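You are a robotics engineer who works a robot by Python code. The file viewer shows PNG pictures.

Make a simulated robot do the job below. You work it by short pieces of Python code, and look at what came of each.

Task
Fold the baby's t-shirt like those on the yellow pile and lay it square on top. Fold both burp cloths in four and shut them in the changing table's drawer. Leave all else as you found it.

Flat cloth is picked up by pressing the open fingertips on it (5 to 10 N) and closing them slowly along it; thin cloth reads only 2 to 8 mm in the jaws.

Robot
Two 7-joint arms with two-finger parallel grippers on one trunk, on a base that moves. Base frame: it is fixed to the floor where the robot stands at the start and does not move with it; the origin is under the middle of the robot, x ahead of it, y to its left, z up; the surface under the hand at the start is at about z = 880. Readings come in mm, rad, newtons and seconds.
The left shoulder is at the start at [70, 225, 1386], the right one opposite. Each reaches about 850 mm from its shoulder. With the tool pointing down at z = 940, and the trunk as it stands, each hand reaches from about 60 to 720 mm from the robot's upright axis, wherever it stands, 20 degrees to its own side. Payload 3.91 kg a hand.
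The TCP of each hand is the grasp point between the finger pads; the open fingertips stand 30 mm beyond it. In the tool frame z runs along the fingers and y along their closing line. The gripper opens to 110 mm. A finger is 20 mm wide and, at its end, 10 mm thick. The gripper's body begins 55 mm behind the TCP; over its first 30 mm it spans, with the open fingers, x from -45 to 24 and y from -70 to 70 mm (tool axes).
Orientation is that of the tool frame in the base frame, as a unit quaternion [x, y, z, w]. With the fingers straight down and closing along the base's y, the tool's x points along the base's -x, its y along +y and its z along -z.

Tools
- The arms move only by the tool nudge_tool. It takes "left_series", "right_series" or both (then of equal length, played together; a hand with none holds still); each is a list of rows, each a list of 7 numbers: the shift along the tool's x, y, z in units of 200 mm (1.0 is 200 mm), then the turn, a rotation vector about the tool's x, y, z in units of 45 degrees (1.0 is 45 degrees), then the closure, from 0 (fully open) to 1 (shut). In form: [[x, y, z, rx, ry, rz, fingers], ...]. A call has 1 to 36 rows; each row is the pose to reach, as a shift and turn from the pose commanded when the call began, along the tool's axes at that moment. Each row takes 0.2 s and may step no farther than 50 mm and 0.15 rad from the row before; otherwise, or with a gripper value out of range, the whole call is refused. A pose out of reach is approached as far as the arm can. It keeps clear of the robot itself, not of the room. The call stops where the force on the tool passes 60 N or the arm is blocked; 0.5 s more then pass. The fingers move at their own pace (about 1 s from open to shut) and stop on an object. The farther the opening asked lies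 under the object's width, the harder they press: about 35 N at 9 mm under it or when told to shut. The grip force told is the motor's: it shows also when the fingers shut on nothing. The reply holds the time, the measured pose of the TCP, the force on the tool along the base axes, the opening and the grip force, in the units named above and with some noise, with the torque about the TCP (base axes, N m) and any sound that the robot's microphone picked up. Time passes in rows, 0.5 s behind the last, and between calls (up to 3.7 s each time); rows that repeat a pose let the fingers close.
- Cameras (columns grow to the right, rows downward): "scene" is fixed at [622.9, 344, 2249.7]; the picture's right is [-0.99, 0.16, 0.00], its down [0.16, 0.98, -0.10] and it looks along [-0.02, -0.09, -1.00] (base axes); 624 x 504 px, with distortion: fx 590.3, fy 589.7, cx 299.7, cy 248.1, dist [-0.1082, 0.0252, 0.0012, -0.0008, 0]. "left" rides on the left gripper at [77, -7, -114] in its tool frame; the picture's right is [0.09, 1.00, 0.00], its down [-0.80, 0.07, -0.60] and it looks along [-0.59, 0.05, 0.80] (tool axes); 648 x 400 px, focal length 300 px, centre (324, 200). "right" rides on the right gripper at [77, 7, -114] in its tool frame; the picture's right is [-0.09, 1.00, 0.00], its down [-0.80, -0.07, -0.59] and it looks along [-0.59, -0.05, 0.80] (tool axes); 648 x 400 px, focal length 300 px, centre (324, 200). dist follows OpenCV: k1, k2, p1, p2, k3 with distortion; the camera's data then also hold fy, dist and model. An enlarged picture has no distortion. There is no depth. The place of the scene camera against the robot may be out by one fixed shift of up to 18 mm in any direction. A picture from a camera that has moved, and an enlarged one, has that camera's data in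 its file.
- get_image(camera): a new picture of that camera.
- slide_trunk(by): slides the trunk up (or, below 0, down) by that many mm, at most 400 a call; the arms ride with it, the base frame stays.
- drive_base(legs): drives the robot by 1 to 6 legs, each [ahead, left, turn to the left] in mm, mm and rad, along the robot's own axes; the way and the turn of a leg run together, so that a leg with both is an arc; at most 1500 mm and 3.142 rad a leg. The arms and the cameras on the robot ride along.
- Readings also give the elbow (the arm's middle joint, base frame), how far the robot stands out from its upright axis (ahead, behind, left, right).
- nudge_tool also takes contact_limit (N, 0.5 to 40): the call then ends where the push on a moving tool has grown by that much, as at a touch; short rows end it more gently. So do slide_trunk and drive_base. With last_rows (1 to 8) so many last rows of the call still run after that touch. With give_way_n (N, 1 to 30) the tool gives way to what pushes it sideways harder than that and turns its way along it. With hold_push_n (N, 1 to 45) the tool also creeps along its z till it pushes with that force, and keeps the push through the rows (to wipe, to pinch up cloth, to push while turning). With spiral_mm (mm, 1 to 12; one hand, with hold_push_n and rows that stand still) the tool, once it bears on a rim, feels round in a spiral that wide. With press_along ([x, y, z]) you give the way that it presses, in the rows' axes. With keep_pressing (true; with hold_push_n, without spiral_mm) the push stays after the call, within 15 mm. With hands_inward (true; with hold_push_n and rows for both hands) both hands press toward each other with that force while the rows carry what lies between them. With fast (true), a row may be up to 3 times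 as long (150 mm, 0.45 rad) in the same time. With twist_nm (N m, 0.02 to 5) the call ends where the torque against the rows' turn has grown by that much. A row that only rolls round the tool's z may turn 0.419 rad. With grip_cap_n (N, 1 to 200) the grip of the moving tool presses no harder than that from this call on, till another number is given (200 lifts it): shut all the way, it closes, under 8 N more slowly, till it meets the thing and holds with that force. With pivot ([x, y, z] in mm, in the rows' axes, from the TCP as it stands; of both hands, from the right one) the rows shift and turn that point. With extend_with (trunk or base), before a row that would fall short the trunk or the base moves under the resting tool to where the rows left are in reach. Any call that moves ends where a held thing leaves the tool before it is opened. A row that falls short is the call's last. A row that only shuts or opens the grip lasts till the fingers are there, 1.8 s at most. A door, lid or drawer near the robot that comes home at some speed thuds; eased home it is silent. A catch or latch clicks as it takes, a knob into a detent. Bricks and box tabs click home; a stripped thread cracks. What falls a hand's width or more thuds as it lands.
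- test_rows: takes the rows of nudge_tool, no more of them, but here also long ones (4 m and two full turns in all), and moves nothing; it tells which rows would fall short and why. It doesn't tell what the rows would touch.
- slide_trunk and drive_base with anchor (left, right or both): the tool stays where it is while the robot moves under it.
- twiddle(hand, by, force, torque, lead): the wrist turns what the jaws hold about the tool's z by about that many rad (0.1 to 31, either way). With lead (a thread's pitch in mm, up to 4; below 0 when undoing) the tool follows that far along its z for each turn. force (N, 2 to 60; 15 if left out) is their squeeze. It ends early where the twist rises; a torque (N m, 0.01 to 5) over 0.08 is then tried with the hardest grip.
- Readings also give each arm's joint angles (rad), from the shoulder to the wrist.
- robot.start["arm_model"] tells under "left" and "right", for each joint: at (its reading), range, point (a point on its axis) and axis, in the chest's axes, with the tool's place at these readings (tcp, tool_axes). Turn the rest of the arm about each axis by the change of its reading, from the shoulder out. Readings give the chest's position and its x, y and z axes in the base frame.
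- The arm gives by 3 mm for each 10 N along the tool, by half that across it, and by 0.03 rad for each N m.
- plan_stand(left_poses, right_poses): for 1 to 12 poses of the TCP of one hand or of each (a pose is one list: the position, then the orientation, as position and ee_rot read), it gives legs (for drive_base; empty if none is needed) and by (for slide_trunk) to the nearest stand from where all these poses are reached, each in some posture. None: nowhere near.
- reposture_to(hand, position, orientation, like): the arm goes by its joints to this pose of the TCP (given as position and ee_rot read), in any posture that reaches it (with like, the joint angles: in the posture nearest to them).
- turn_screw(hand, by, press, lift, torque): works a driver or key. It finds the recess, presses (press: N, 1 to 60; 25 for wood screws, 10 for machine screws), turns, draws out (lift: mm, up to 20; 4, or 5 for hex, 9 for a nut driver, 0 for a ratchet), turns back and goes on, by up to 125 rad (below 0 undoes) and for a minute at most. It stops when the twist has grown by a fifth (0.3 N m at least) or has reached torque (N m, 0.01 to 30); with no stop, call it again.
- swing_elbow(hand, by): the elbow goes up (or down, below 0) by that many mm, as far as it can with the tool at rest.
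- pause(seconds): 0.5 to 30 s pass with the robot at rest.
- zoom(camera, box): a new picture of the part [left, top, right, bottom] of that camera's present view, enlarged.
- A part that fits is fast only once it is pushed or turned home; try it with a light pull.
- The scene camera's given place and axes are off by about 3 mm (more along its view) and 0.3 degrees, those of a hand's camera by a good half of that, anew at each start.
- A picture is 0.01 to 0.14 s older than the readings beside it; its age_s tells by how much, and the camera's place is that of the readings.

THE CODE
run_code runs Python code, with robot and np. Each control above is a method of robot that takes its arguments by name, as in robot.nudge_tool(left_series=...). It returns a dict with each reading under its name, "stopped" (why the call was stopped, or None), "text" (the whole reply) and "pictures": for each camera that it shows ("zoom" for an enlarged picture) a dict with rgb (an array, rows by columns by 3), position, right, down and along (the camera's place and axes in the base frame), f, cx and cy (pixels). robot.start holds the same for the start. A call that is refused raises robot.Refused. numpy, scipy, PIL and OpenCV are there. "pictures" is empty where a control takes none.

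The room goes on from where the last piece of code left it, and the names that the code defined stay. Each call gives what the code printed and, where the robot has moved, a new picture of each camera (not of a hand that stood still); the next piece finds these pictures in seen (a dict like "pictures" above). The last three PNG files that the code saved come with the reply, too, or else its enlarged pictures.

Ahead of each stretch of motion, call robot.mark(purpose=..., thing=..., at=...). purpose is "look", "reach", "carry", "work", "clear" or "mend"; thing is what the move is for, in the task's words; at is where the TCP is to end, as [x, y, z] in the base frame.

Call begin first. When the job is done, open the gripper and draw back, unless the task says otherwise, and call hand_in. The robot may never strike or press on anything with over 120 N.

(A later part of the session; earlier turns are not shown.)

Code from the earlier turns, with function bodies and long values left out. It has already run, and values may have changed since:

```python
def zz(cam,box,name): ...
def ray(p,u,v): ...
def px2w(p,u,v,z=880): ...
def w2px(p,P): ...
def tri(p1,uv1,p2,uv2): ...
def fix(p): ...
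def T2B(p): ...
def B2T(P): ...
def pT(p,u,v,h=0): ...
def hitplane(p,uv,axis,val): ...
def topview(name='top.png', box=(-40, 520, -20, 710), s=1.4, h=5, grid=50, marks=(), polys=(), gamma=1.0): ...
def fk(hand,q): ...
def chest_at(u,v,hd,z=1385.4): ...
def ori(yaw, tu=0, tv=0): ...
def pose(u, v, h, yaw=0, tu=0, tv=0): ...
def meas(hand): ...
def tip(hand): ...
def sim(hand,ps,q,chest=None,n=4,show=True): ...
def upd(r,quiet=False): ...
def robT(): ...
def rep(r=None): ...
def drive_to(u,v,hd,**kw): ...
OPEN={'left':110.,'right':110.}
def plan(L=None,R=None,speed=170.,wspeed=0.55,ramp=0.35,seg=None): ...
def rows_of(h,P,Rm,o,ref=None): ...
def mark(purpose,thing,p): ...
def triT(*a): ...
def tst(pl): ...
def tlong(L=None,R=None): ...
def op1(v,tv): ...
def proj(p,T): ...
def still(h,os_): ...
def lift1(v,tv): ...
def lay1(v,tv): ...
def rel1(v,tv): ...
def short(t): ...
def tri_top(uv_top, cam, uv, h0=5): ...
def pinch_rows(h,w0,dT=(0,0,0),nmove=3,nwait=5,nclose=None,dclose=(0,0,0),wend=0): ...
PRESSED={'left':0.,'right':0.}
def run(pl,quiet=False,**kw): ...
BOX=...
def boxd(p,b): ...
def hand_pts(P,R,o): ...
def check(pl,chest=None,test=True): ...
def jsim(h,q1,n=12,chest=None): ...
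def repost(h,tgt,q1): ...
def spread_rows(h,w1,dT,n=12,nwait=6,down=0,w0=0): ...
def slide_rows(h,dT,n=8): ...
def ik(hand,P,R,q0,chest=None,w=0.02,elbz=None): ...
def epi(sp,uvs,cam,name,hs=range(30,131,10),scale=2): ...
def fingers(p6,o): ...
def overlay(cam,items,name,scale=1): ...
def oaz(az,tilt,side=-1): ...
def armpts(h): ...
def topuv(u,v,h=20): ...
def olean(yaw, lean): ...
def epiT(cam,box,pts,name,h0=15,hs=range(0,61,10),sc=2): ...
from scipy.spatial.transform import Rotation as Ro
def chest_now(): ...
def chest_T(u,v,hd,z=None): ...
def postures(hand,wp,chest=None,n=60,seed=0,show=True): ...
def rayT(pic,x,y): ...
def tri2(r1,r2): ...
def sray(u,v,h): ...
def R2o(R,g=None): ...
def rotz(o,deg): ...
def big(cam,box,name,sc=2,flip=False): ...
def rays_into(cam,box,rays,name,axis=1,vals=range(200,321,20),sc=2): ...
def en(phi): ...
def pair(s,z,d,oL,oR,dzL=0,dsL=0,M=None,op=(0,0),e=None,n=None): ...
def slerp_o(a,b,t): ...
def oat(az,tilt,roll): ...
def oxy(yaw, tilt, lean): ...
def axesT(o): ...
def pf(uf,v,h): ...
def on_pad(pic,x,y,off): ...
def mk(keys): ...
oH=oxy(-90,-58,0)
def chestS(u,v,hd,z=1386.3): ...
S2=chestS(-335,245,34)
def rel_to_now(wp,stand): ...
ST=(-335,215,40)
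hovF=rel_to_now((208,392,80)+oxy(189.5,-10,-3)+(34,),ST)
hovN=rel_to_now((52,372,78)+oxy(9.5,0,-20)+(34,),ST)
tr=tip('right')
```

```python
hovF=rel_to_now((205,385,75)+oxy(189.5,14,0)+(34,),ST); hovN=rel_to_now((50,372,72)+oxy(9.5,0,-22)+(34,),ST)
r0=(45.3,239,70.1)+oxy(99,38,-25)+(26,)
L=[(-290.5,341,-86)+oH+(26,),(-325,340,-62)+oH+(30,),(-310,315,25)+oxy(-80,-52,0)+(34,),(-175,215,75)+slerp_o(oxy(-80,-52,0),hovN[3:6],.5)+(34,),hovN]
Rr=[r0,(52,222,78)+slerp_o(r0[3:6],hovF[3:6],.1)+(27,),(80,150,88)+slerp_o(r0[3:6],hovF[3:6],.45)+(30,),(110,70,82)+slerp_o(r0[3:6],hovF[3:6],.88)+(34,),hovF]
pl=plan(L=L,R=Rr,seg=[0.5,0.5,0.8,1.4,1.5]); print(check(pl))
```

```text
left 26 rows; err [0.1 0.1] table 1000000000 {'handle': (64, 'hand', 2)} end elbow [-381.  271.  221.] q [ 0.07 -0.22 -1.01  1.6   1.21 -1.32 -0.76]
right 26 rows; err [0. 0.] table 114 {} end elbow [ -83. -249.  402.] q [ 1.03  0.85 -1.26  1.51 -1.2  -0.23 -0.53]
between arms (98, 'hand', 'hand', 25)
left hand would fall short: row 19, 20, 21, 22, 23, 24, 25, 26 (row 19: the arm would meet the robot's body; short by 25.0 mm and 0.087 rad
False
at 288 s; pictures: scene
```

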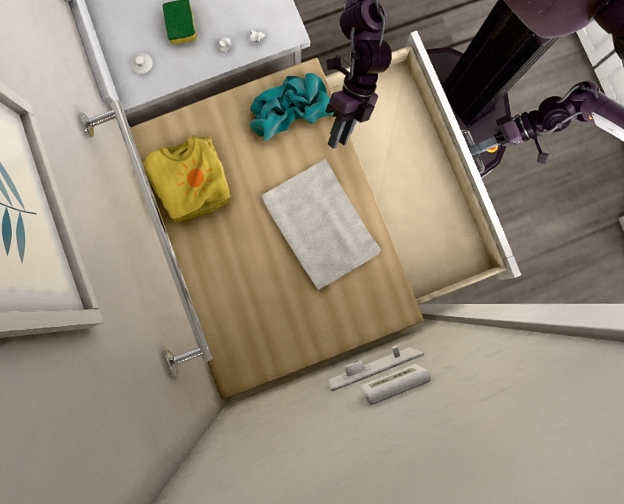

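```python
hovN=rel_to_now((45,372,72)+oxy(-170.5,0,26)+(34,),ST); print(np.round(hovN),axesT(oxy(-170.5,0,26)))
L=[(-290.5,341,-86)+oH+(26,),(-325,340,-62)+oH+(30,),(-300,320,30)+oxy(-100,-50,0)+(34,),(-175,220,75)+slerp_o(oxy(-100,-50,0),hovN[3:6],.55)+(34,),hovN]
pl=plan(L=L,R=Rr,seg=[0.5,0.5,0.8,1.4,1.5]); print(check(pl))
S2=chestS(*ST)
for hand,wp in (('left',(70,375,0)+oxy(-170.5,0,16)),('left',(70,375,125)+oxy(-170.5,0,26)),('left',(-190,500,-80)+oxy(-180,0,16)),('left',(-190,400,40)+oxy(-180,0,20))):
    print(hand,np.round(wp)); oo=postures(hand,wp,chest=S2,n=16,show=False)
    for q,e,m in sorted(oo,key=lambda t:t[1][2])[::2]: print('   ',np.round(q,2),np.round(e),round(m,2),'' if (abs(q[6])>=0.75 or q[5]>=-1.42) else 'CAM')
```

```text
[ -34.   93.   72. -196.  -25.    7.   34.] [array([0.89, 0.15, 0.44]), array([ 0.17, -0.99,  0.  ]), array([ 0.43,  0.07, -0.9 ])]
left 27 rows; err [0. 0.] table 1000000000 {'handle': (64, 'hand', 2)} end elbow [-350.  392.  223.] q [ 0.27  0.14 -1.03  1.77 -0.41 -1.38 -2.18]
right 27 rows; err [0. 0.] table 115 {} end elbow [ -83. -249.  403.] q [ 1.03  0.85 -1.27  1.51 -1.2  -0.23 -0.53]
between arms (90, 'hand', 'hand', 26)
every row is in reach
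True
left [  70.  375.    0. -170.  -16.   -3.]
    [ 0.11 -0.2  -0.9   1.38  0.55 -1.31  2.97] [-339.  403.  221.] 0.03 
    [ 0.69  0.   -1.28  1.28 -1.04 -1.02 -1.37] [-258.  543.  282.] 0.4 
    [ 1.57 -0.37 -2.42  1.37 -0.65 -0.12 -0.29] [-132.  514.  492.] 0.03 
left [  70.  375.  125. -170.  -26.   -4.]
    [ 0.24  0.01 -0.93  1.8  -0.3  -1.52 -2.41] [-348.  474.  220.] 0.41 
    [ 0.3  -0.04 -0.83  1.74 -0.91 -1.51 -1.89] [-326.  475.  226.] 0.36 
    [ 1.16  0.06 -1.56  1.66 -1.3  -0.79 -0.66] [-207.  606.  389.] 0.17 
left [-190.  500.  -80. -180.  -16.    0.]
    [-0.58  0.17 -0.2   1.89 -0.28 -1.02  2.97] [-564.  374.  251.] 0.03 
    [-0.29  0.66 -0.62  1.89 -0.44 -0.9  -2.57] [-575.  531.  271.] 0.43 
    [ 2.94  2.41  2.41  1.88 -0.44 -0.87 -2.46] [-568.  557.  279.] 0.03 
    [ 0.27  0.9  -1.3   1.89 -0.42 -0.78 -2.07] [-519.  641.  317.] 0.63 
    [ 0.81  0.87 -1.94  1.89 -0.34 -0.71 -1.73] [-447.  691.  360.] 0.62 
left [-190.  400.   40. -180.  -20.   -0.]
    [-0.63  0.47 -0.78  2.31  0.53 -1.15  2.77] [-615.  430.  279.] 0.21 
    [ 2.94  2.32  2.12  2.32 -0.06 -1.19 -2.54] [-580.  569.  294.] 0.03 
    [ 0.42  0.89 -1.5   2.3  -0.54 -1.15 -1.74] [-496.  655.  322.] 0.21 
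    [ 0.84  0.79 -1.86  2.3  -0.67 -1.09 -1.34] [-425.  689.  354.] 0.21
at 288 s; pictures: scene
```

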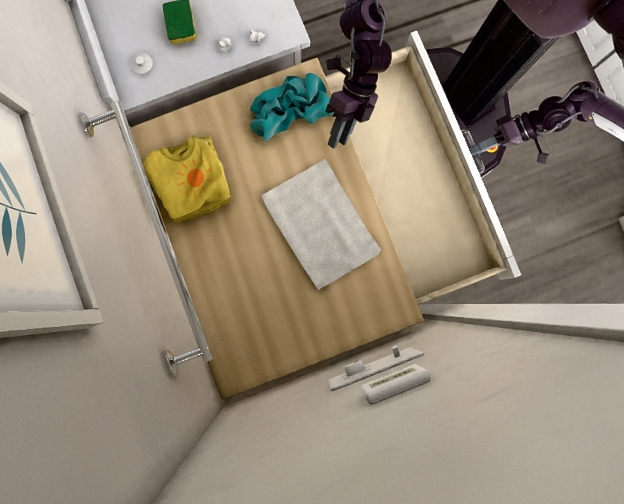

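```python
OPEN['left']=8
pl=plan(L=L,R=Rr,seg=[0.7,0.5,0.8,1.4,1.5])
mark('reach','white burp cloth',hovN)
r=run(pl)
```

```text
> left joints allow a turn about the tool's z of: [2.793, -3.142]
  > right joints allow a turn about the tool's z of: [3.665, -2.618]
  > stops so far: 1
left tip [-34.6  93.4  69. ] yaw 164 tu -25 tv 7 open 33.6 grip 0.1 F [ 1.6 -2.3 -0.7] elb [-343.  398.  227.] q [ 0.31  0.15 -1.06  1.77 -0.49 -1.38 -2.07]
right tip [116.8  38.6  74.9] yaw 165 tu -4 tv -14 open 34.4 grip 0.1 F [ 0.5  0.8 -1.6] elb [ -97. -245.  376.] q [ 0.87  0.81 -1.03  1.5  -1.29 -0.33 -0.59]
t 295.3 robot [-444.8  111.8   15. ] chest z 1387.2
at 295 s; pictures: scene, right, left
```

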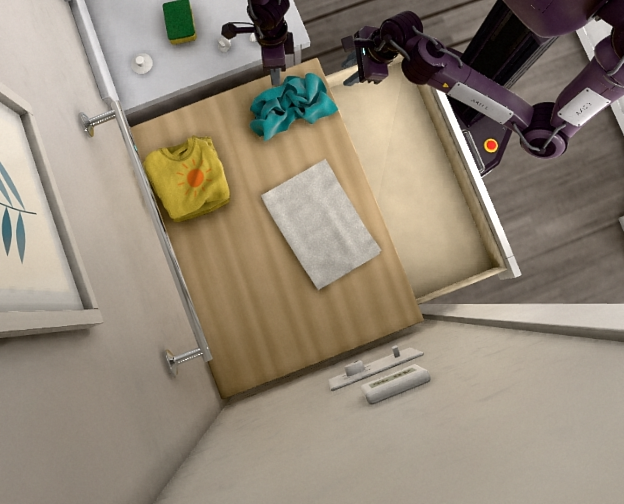

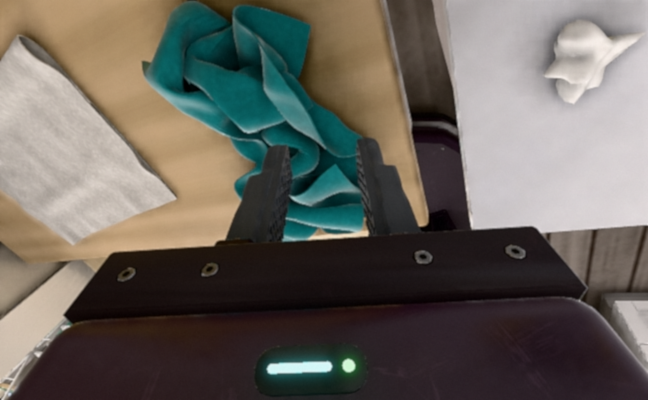

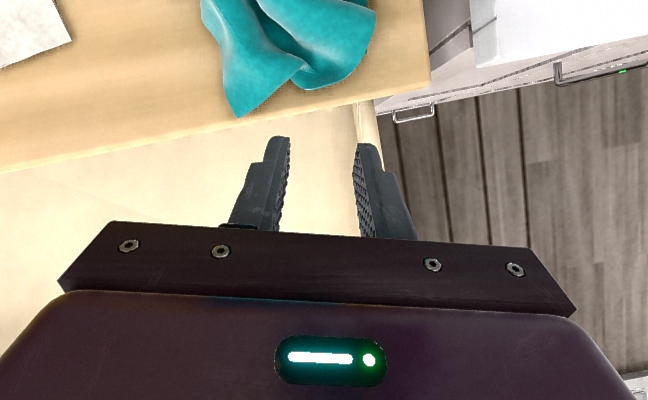

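```python
TE_r1=big('right',[120,0,400,175],'te_r1.png')
TE_r2=big('right',[200,110,400,240],'te_r2.png')
TE_l1=big('left',[180,0,400,135],'te_l1.png')
```

```text
at 295 s; pictures: te_r1.png, te_r2.png, te_l1.png
```

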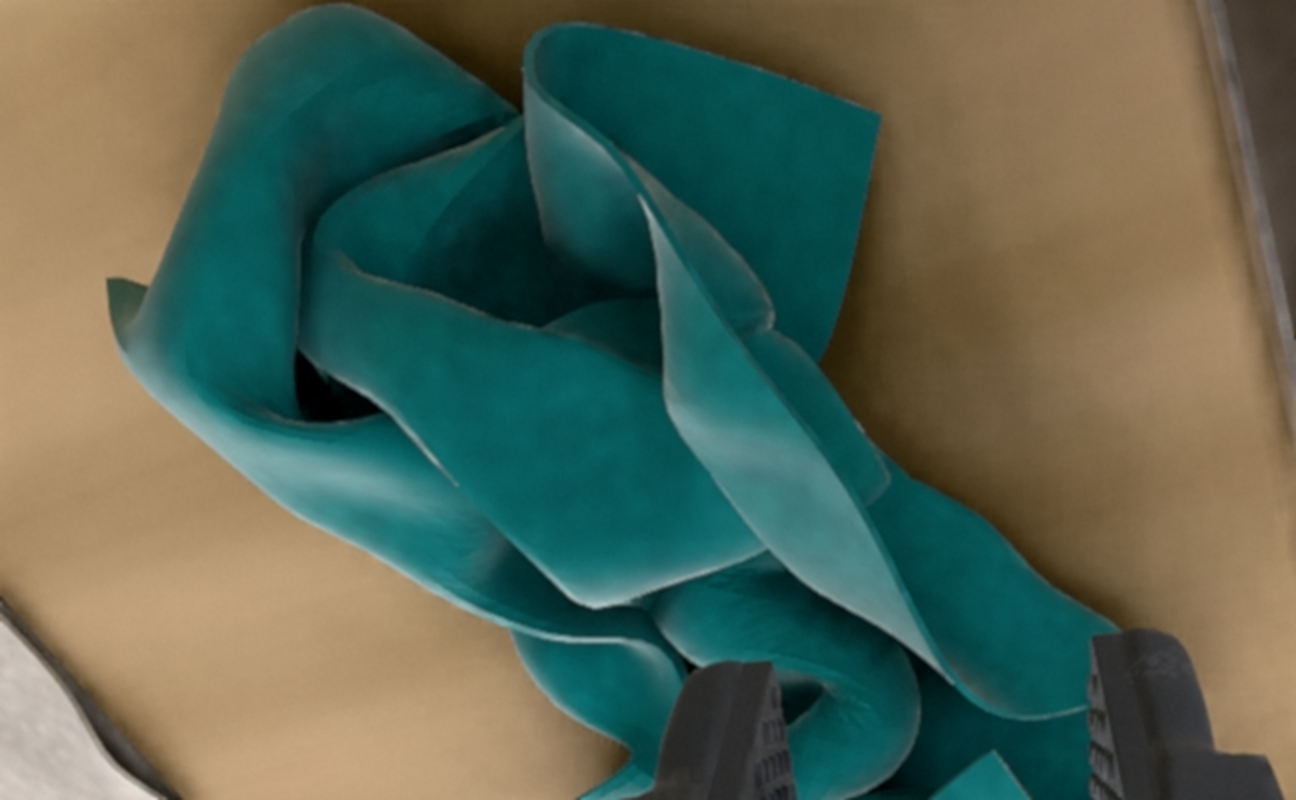

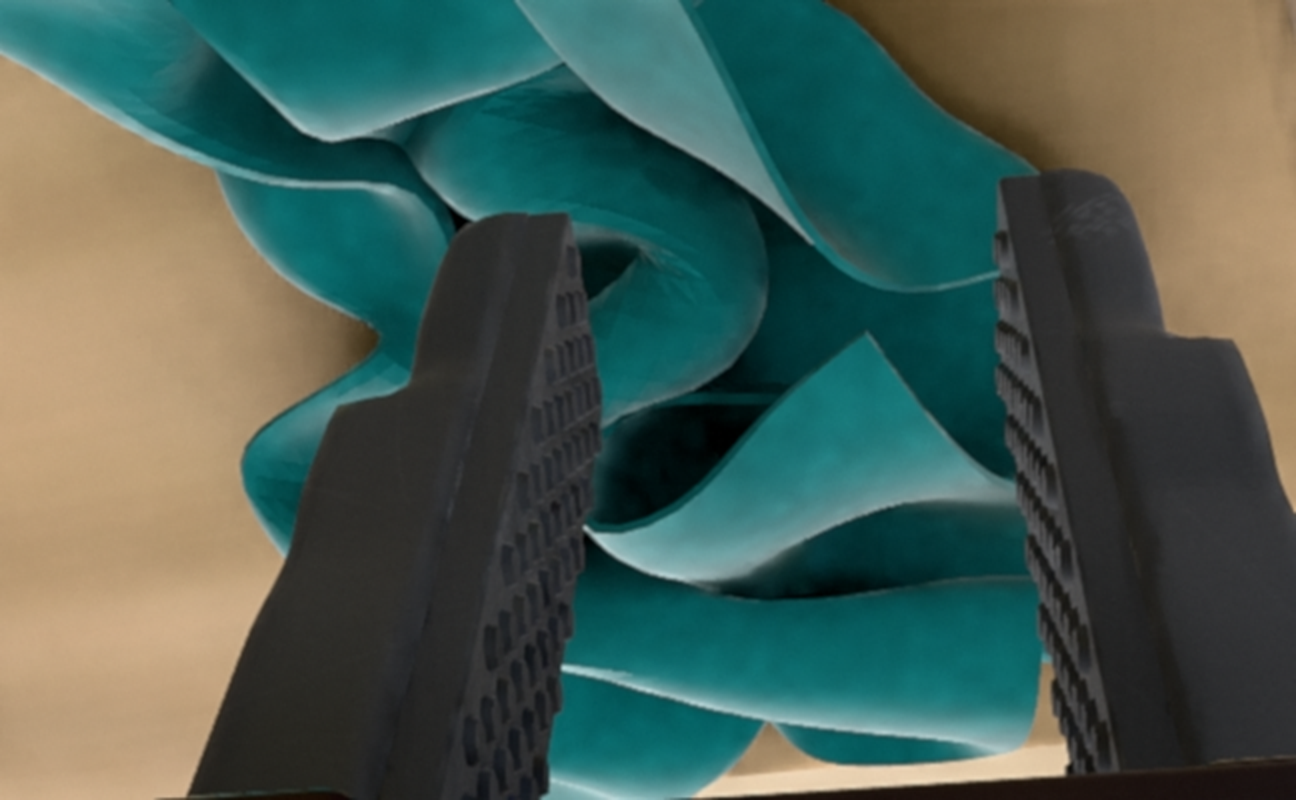

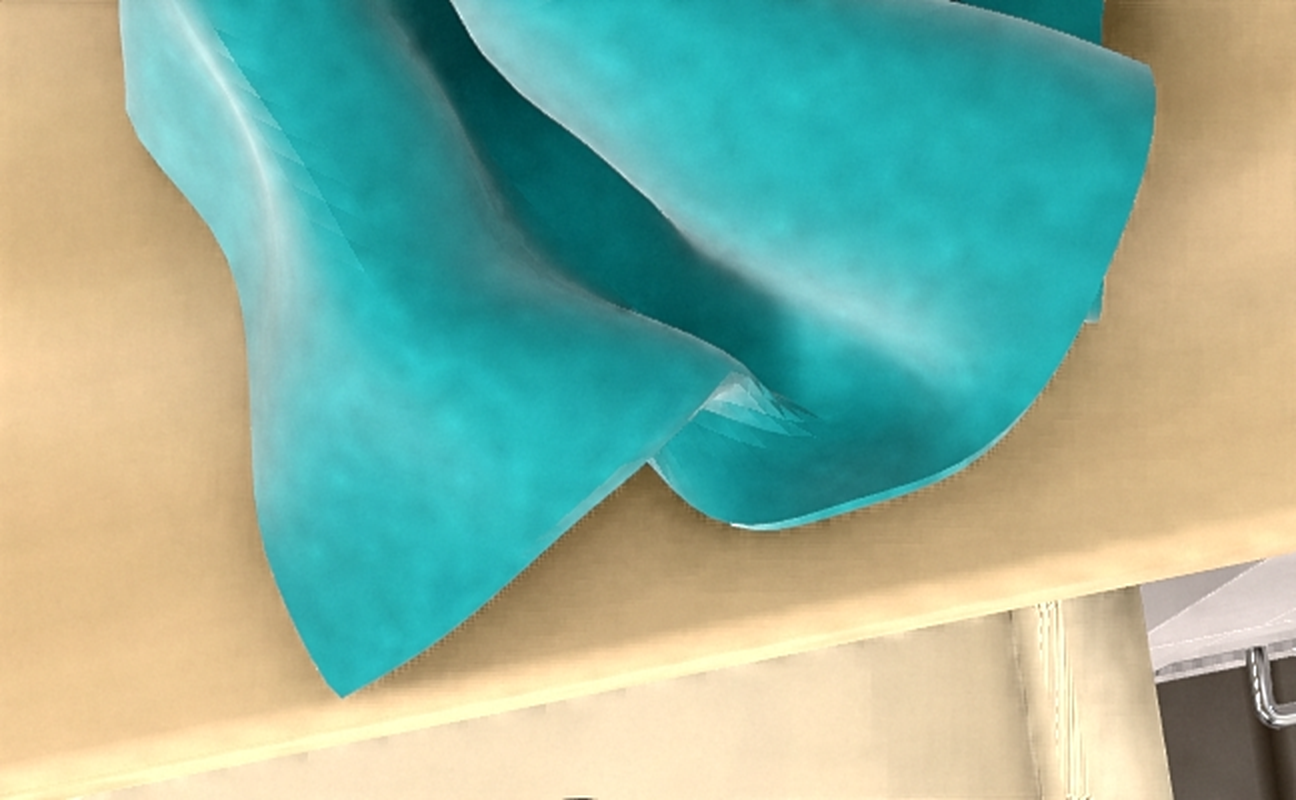

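```python
topview('te_top.png',box=(-15,230,5,185),s=5,h=15,grid=20)
```

```text
at 295 s; pictures: te_top.png
```

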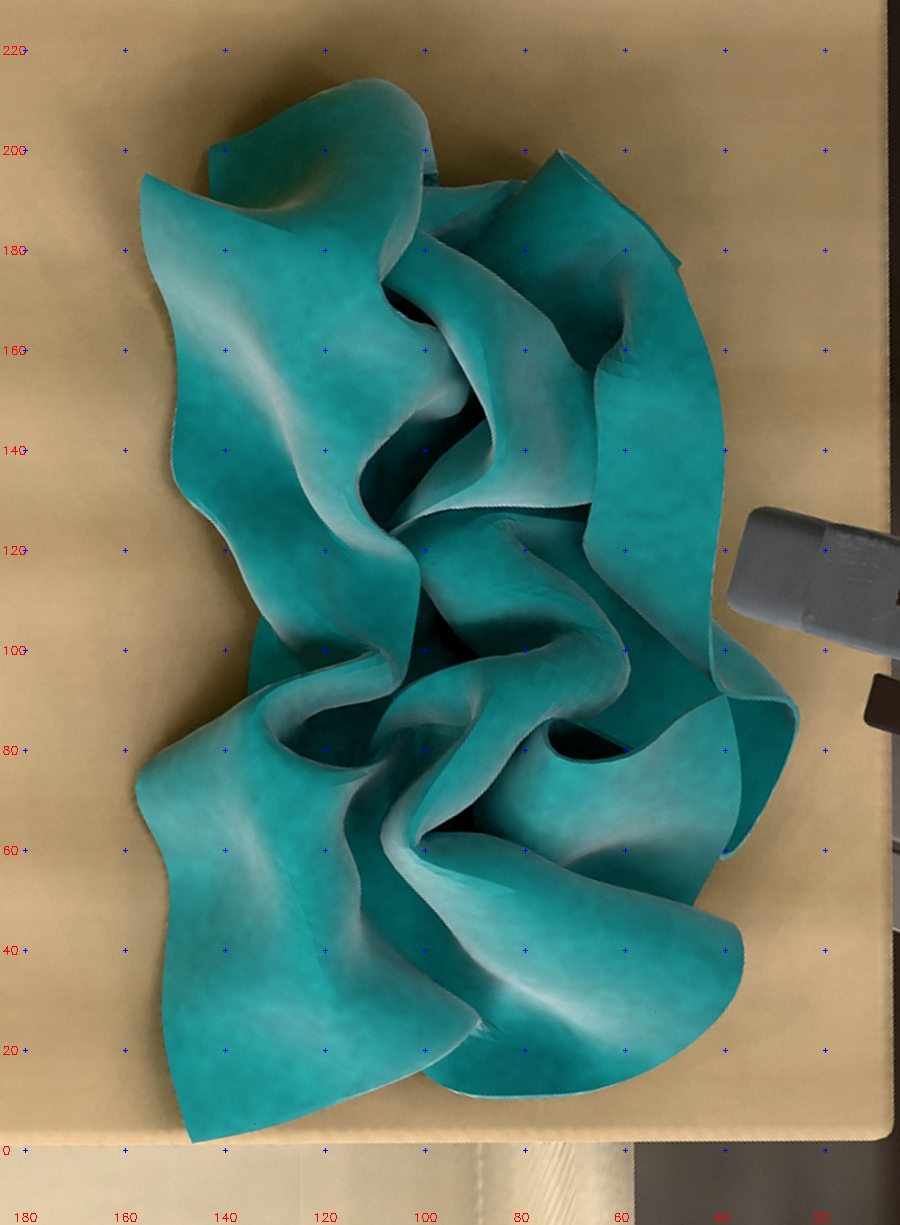

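```python
mark('reach','white burp cloth',(45,372,72)+oxy(-170.5,0,26)+(34,))
r=drive_to(*ST)
print(r['stopped'])
topview('t1.png',box=(-60,280,190,560),s=3.0,h=4,grid=50)
```

```text
leg [146.2  41.2] 0.43709923552508534
  > stops so far: 1
left tip [ 44.4 370.5  68.9] yaw -171 tu -25 tv -5 open 33.6 grip 0.0 F [ 2.9 -2.4  0.4] elb [-364.  515.  227.] q [ 0.31  0.15 -1.06  1.77 -0.49 -1.38 -2.07]
right tip [205.  384.7  74.5] yaw -170 tu 2 tv -14 open 34.4 grip 0.1 F [-0.6  0.4 -0.1] elb [130.  37. 376.] q [ 0.87  0.81 -1.03  1.5  -1.3  -0.34 -0.59]
t 297.5 robot [-332.3  215.4   39.6] chest z 1387.2
None
at 297 s; pictures: scene, right, left, t1.png
```

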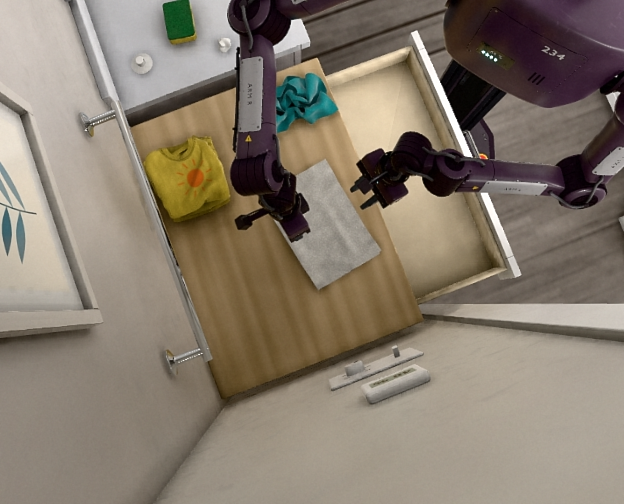

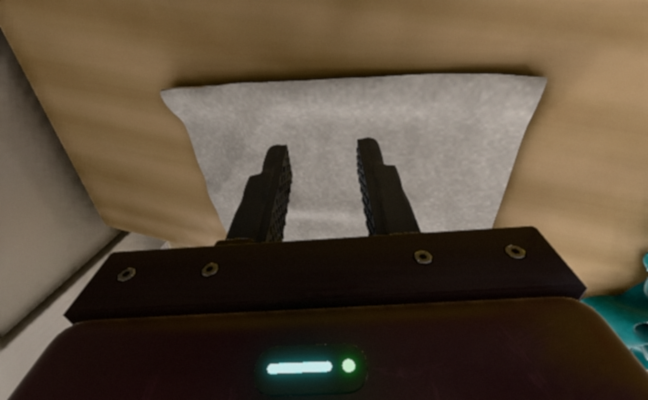

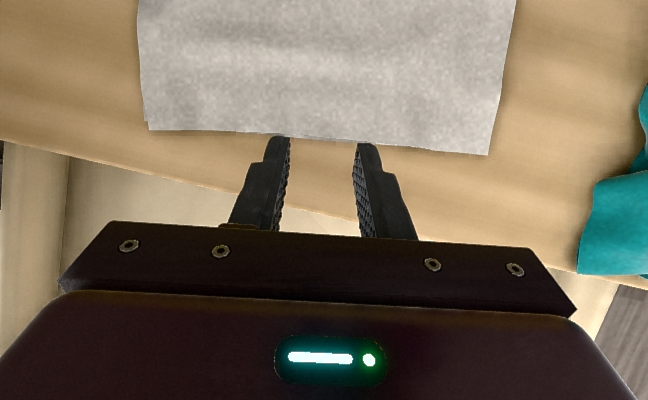

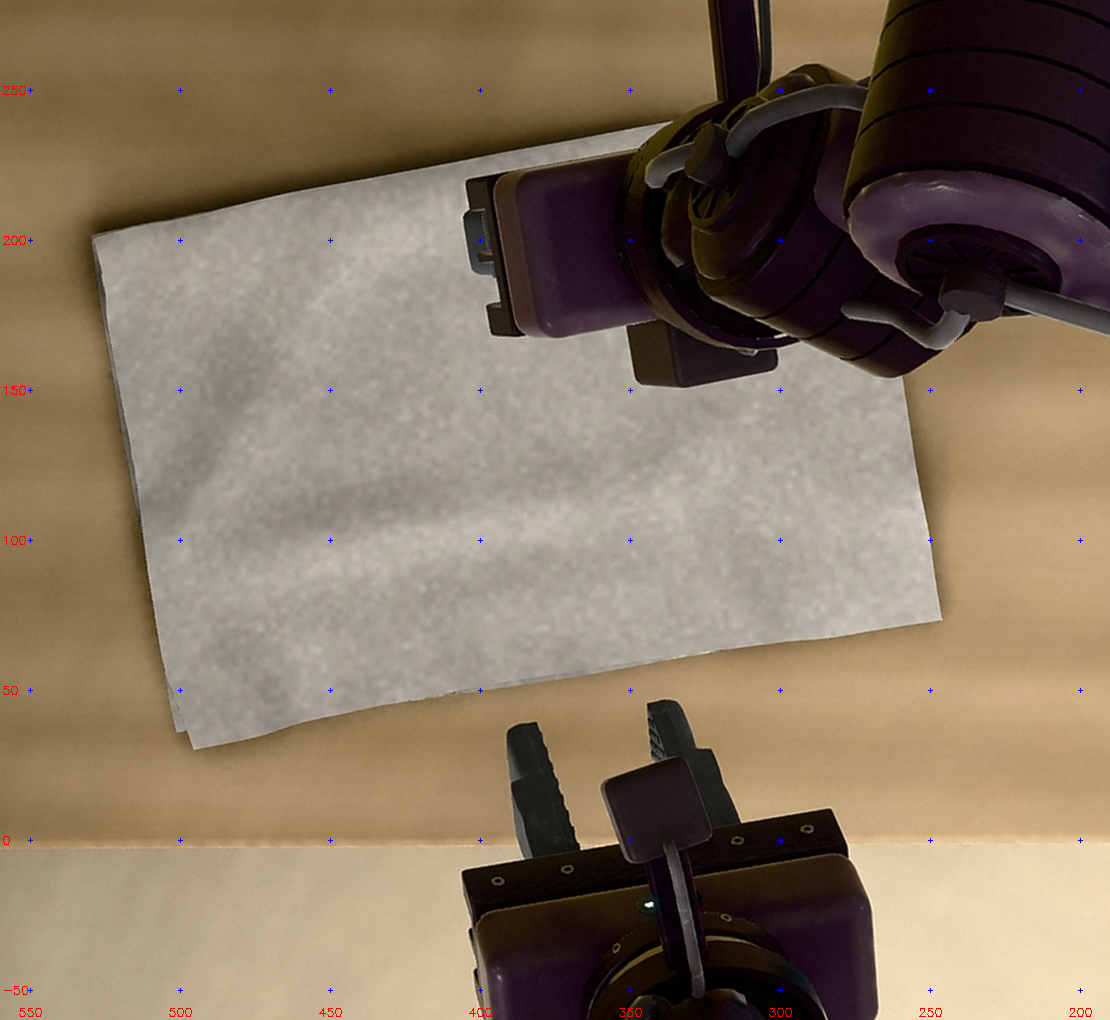

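```python
a=seen['left']; b=seen['right']
print([pT(a,x,y,h).round(0) for x,y,h in [(149,130,8),(143,121,2),(488,155,4)]])
print([pT(b,x,y,h).round(0) for x,y,h in [(161,92,6),(546,77,6)]])
oF=oxy(189.5,0,-3); oN=oxy(-170.5,0,16)
nm=np.array([53.7,372.5]); fm=np.array([225,401.3]); dn=(fm-nm)/np.linalg.norm(fm-nm)
pN=nm+dn*19; pF=fm-dn*19; print(pN,pF)
L=[(pN[0]-dn[0]*4.5,pN[1]-dn[1]*4.5,22)+oN+(34,)]
Rr=[(pF[0]+0.8,pF[1],22)+oF+(34,)]
pl=plan(L=L,R=Rr,speed=90); print(check(pl))
```

```text
[array([ 30., 493.,   8.]), array([ 35., 502.,   2.]), array([ 72., 246.,   4.])]
[array([195., 537.,   6.]), array([244., 272.,   6.])]
[ 72.44 375.65] [206.26 398.15]
left 5 rows; err [0. 0.] table 94 {} end elbow [-325.  474.  227.] q [ 0.3  -0.04 -0.9   1.46 -0.57 -1.38 -2.18]
right 5 rows; err [0. 0.] table 106 {} end elbow [151. 145. 423.] q [ 1.26  0.52 -1.71  1.14 -1.22 -0.08 -0.43]
between arms (44, 'hand', 'wrist', 4)
every row is in reach
True
at 297 s; pictures: scene
```

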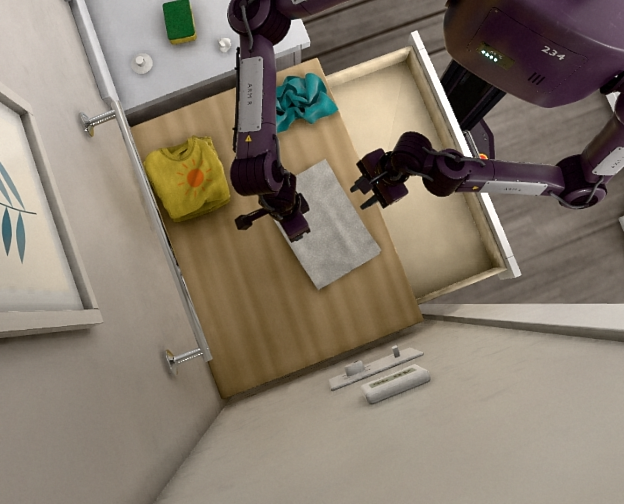

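```python
mark('reach','white burp cloth',(pN[0],pN[1],5)+oN+(34,))
r=run(pl,quiet=True)
rl=pinch_rows('left',34,(4.2,0.7,-15),3,5,8); rr=pinch_rows('right',34,(-0.8,0,-17),3,5,8)
print(len(rl),len(rr),[round(x[6],2) for x in rl])
r=robot.nudge_tool(left_series=rl,right_series=rr,hold_push_n=7); upd(r)
OPEN['left']=0;OPEN['right']=0;PRESSED['left']=4.5;PRESSED['right']=4.5
print(r['stopped'])
topview('t1.png',box=(-60,280,190,560),s=3.0,h=4,grid=50)
```

```text
17 17 [0.69, 0.69, 0.69, 0.69, 0.69, 0.69, 0.69, 0.69, 0.73, 0.77, 0.81, 0.85, 0.88, 0.92, 0.96, 1.0, 1.0]
  > left joints allow a turn about the tool's z of: [2.618, -1.571]
  > right joints allow a turn about the tool's z of: [3.84, -2.967]
  > stops so far: 1
left tip [ 74.  374.1   7. ] yaw -171 tu -16 tv -3 open 2.2 grip 34.4 F [ 0.8 -1.   7.5] elb [-321.  480.  231.] q [ 0.34 -0.03 -0.95  1.4  -0.55 -1.32 -2.16]
right tip [206.2 398.4   3.5] yaw -171 tu 3 tv 0 open 5.7 grip 4.8 F [-0.2  0.9  6.9] elb [131. 138. 382.] q [ 1.07  0.51 -1.4   1.05 -1.29 -0.29 -0.58]
t 309.0 robot [-332.2  215.4   39.5] chest z 1387.4
None
at 309 s; pictures: scene, right, left, t1.png
```

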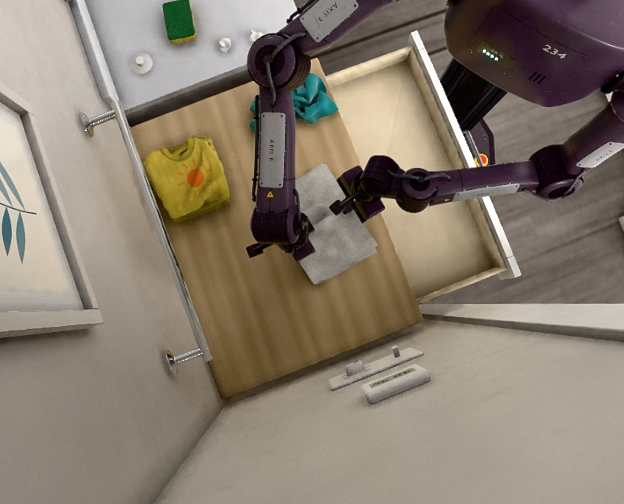

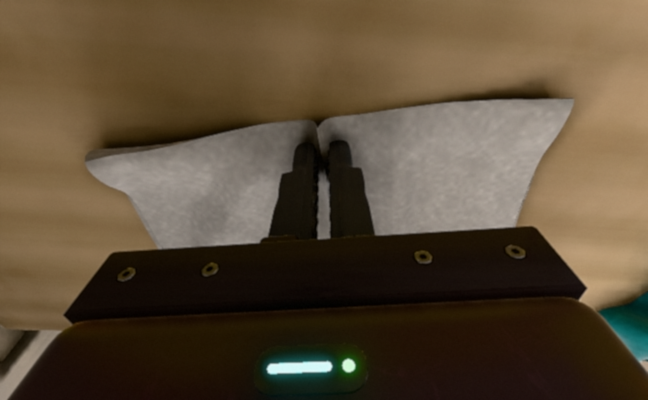

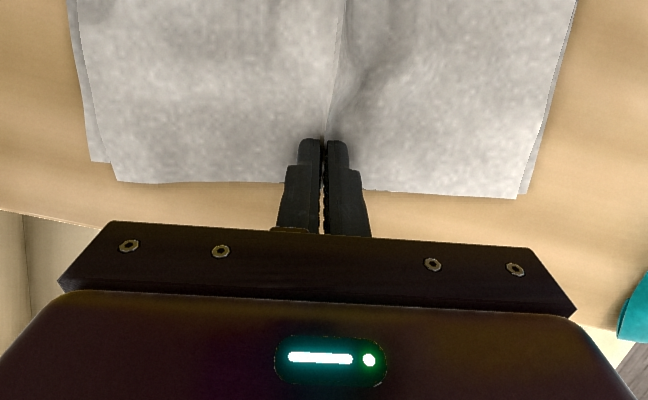

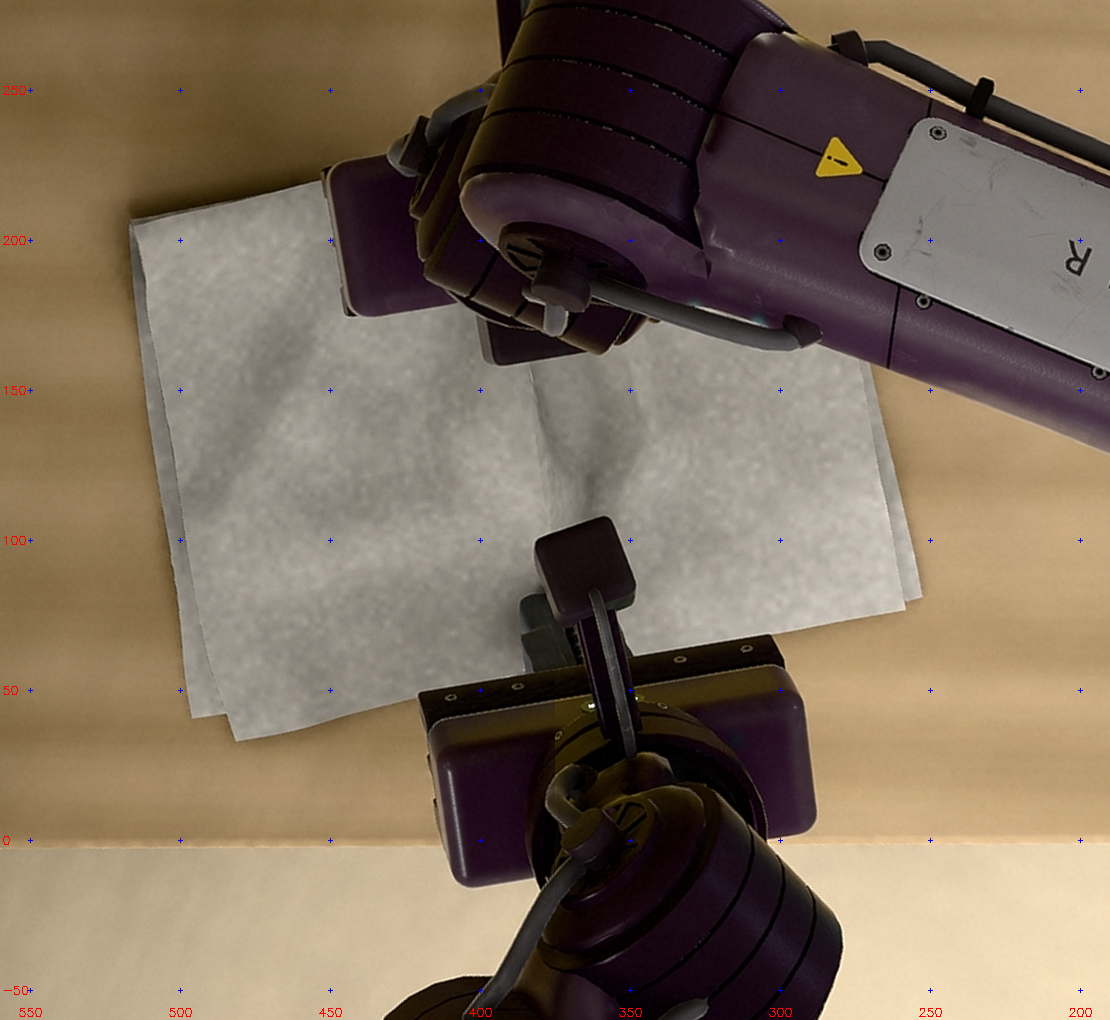

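```python
g=robot.get_image(camera='left'); print(g['text'][:700])
zl=big('left',[250,100,410,220],'l.png')
zr=big('right',[250,90,400,190],'r.png')
```

```text
taken
at 309 s; pictures: l.png, r.png
```

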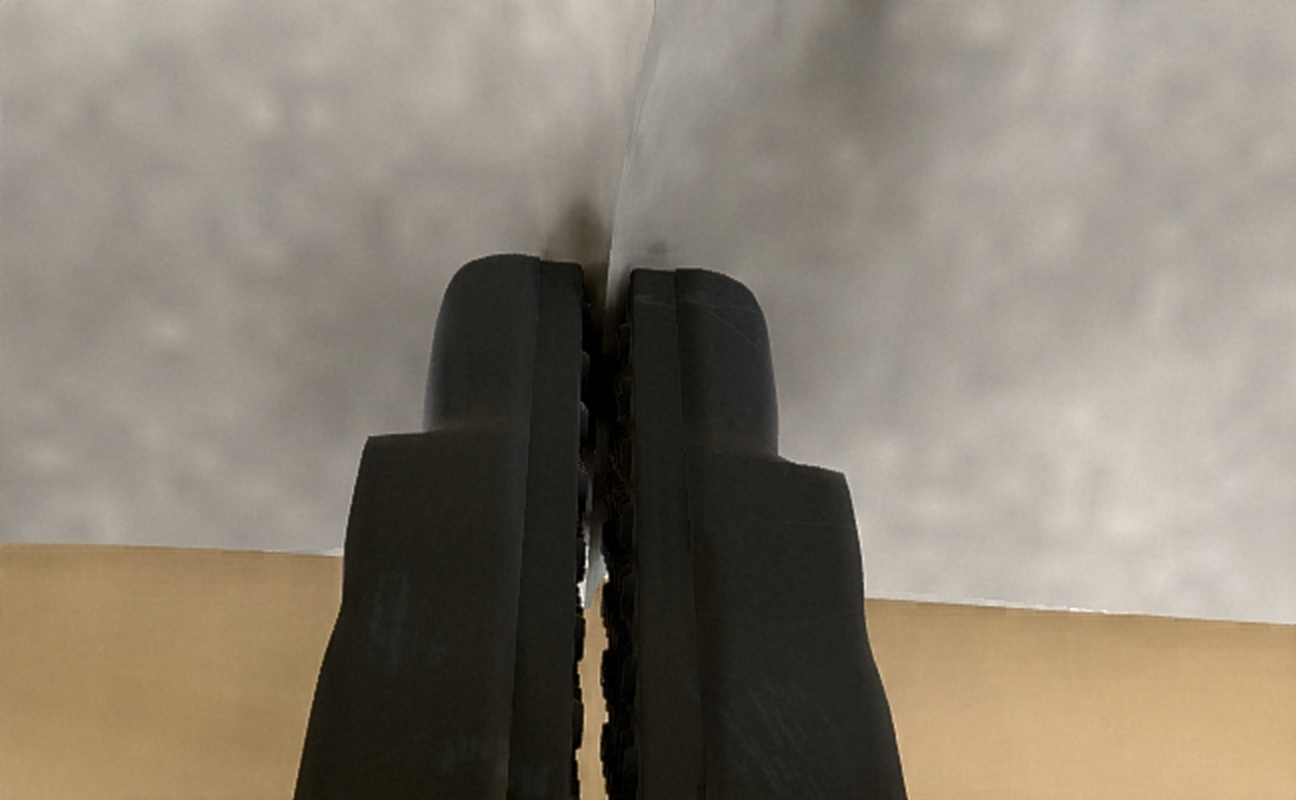

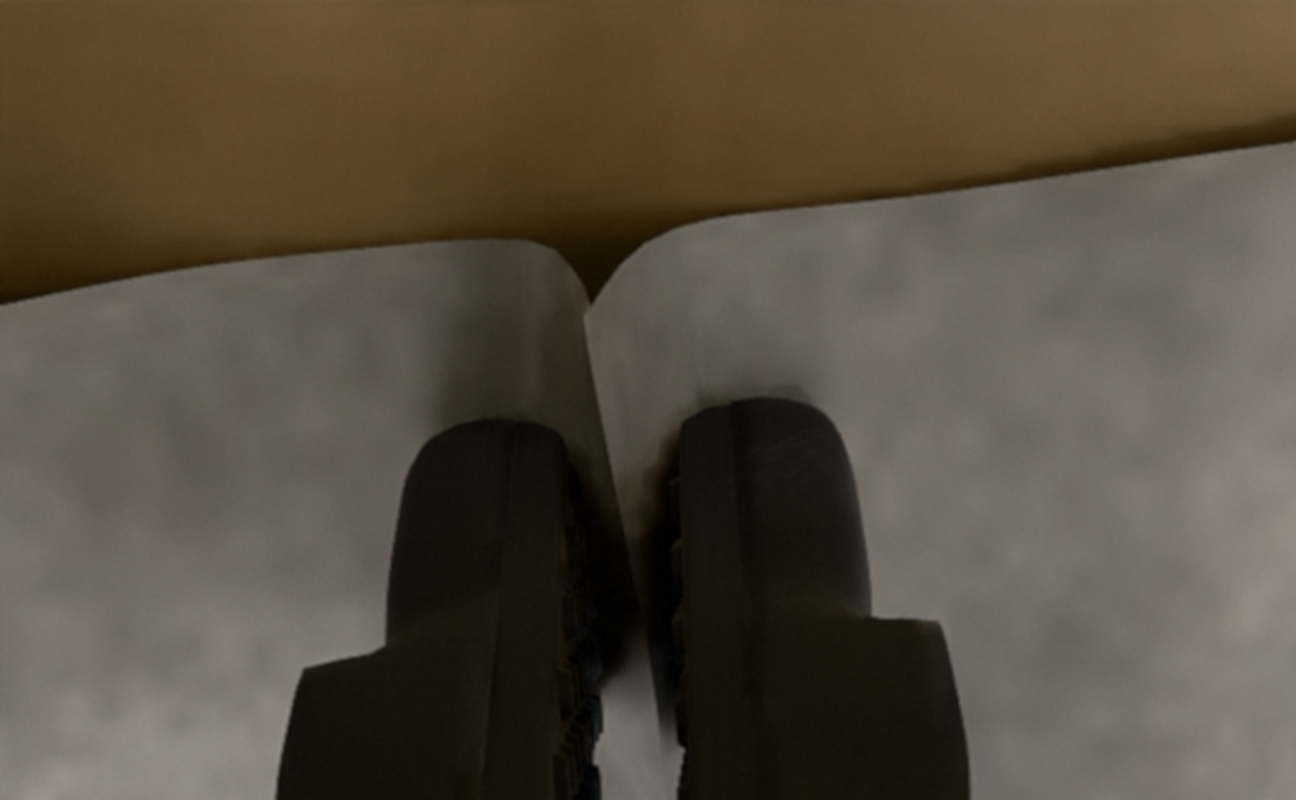

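```python
mark('work','white burp cloth',(74,374,38)+oN+(0,))
r=robot.nudge_tool(right_series=[[0,0,0,0,0,0,1.0]]); upd(r,True); print(r['right_gripper_width'],r['right_gripper_force'],r['left_gripper_width'])
L=[(73,374,36)+oxy(-170.5,0,19)+(0,)]
Rr=[(206.5,398,33)+oxy(189.5,5,-3)+(0,)]
pl=plan(L=L,R=Rr,speed=50)
if check(pl):
    r=run(pl)
    topview('t1.png',box=(-60,280,190,560),s=3.0,h=4,grid=50)
```

```text
5.7 5.1 2.2
left 5 rows; err [0. 0.] table 80 {} end elbow [-328.  481.  228.] q [ 0.32 -0.01 -0.93  1.5  -0.57 -1.36 -2.15]
right 5 rows; err [0. 0.] table 89 {} end elbow [151. 115. 416.] q [ 1.2   0.62 -1.58  1.22 -1.2  -0.12 -0.48]
between arms (37, 'hand', 'wrist', 0)
every row is in reach
  > left joints allow a turn about the tool's z of: [2.793, -2.094]
  > right joints allow a turn about the tool's z of: [3.665, -2.967]
  > stops so far: 1
left tip [ 72.6 374.3  36.7] yaw -170 tu -18 tv -3 open 2.2 grip 35.1 F [ 0.5  1.3 -0.3] elb [-329.  480.  228.] q [ 0.31 -0.02 -0.92  1.51 -0.58 -1.38 -2.13]
right tip [205.8 396.4  32.8] yaw -170 tu 4 tv -4 open 5.5 grip 5.2 F [ 0.7  0.2 -1.6] elb [140. 107. 390.] q [ 1.07  0.62 -1.34  1.2  -1.31 -0.25 -0.56]
t 312.1 robot [-332.2  215.4   39.5] chest z 1387.3
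at 312 s; pictures: scene, right, left, t1.png
```

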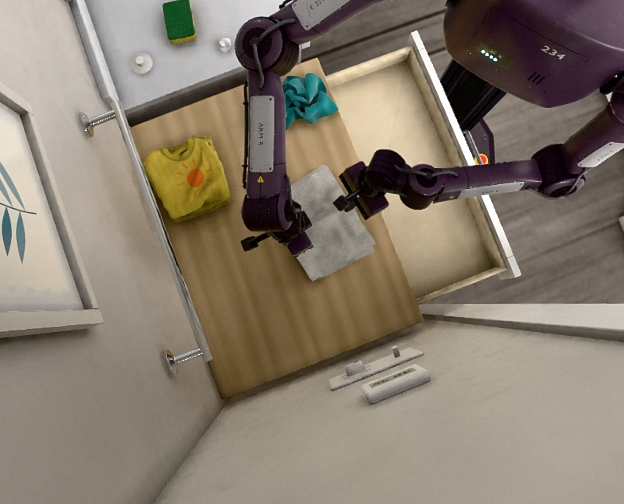

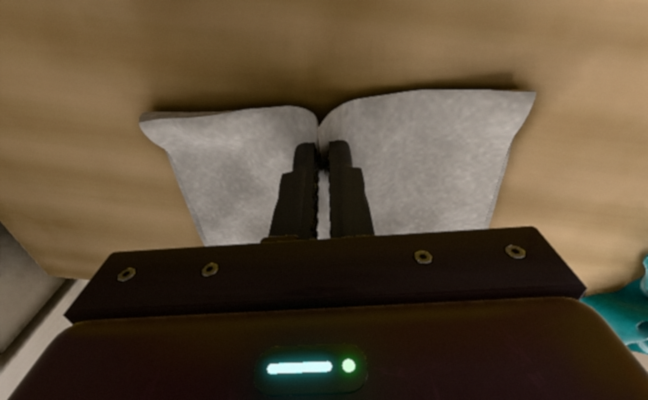

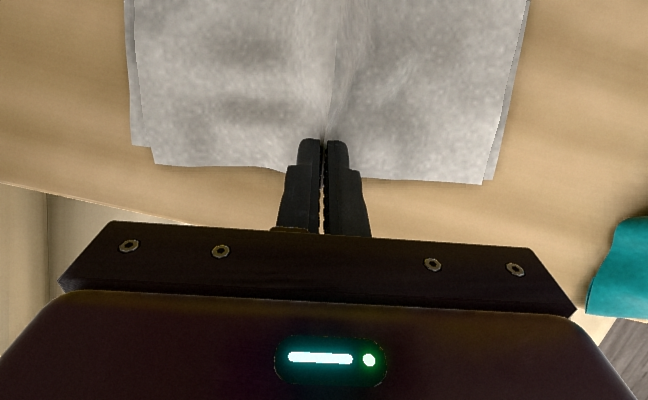

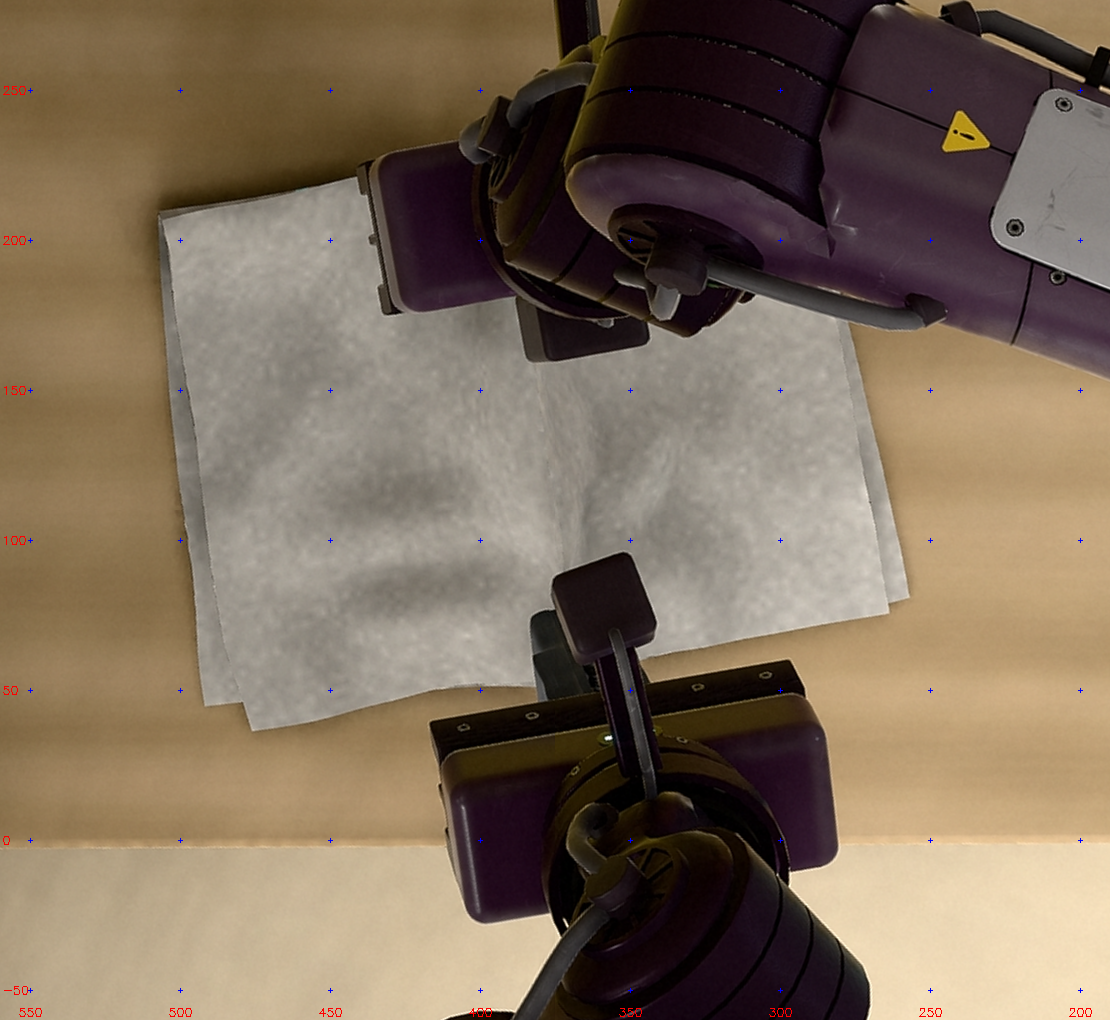

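```python
L=[(66,373,82)+oxy(-170.5,4,22)+(0,)]
Rr=[(199.5,395.5,79)+oxy(189.5,12,0)+(0,)]
pl=plan(L=L,R=Rr,speed=60)
if check(pl):
    mark('work','white burp cloth',L[-1])
    r=run(pl)
    topview('t1.png',box=(-60,280,190,560),s=3.0,h=4,grid=50)
```

```text
left 6 rows; err [0. 0.] table 108 {} end elbow [-329.  487.  228.] q [ 0.32  0.01 -0.97  1.66 -0.58 -1.5  -2.11]
right 6 rows; err [0. 0.] table 114 {} end elbow [157.  60. 425.] q [ 1.18  0.8  -1.47  1.5  -1.17 -0.17 -0.42]
between arms (46, 'hand', 'wrist', 0)
every row is in reach
  > left joints allow a turn about the tool's z of: [2.793, -3.316]
  > right joints allow a turn about the tool's z of: [3.491, -2.618]
  > stops so far: 1
left tip [ 65.2 373.6  81.9] yaw -172 tu -21 tv -7 open 2.2 grip 35.3 F [ 1.2 -0.8 -0.5] elb [-333.  487.  228.] q [ 0.32  0.01 -0.96  1.66 -0.6  -1.5  -2.1 ]
right tip [199.4 395.8  79.5] yaw -170 tu 2 tv -12 open 5.5 grip 4.5 F [-0.6  0.9 -1. ] elb [144.  56. 402.] q [ 1.04  0.79 -1.26  1.5  -1.26 -0.27 -0.48]
t 313.9 robot [-332.2  215.4   39.5] chest z 1387.3
at 314 s; pictures: scene, right, left, t1.png
```

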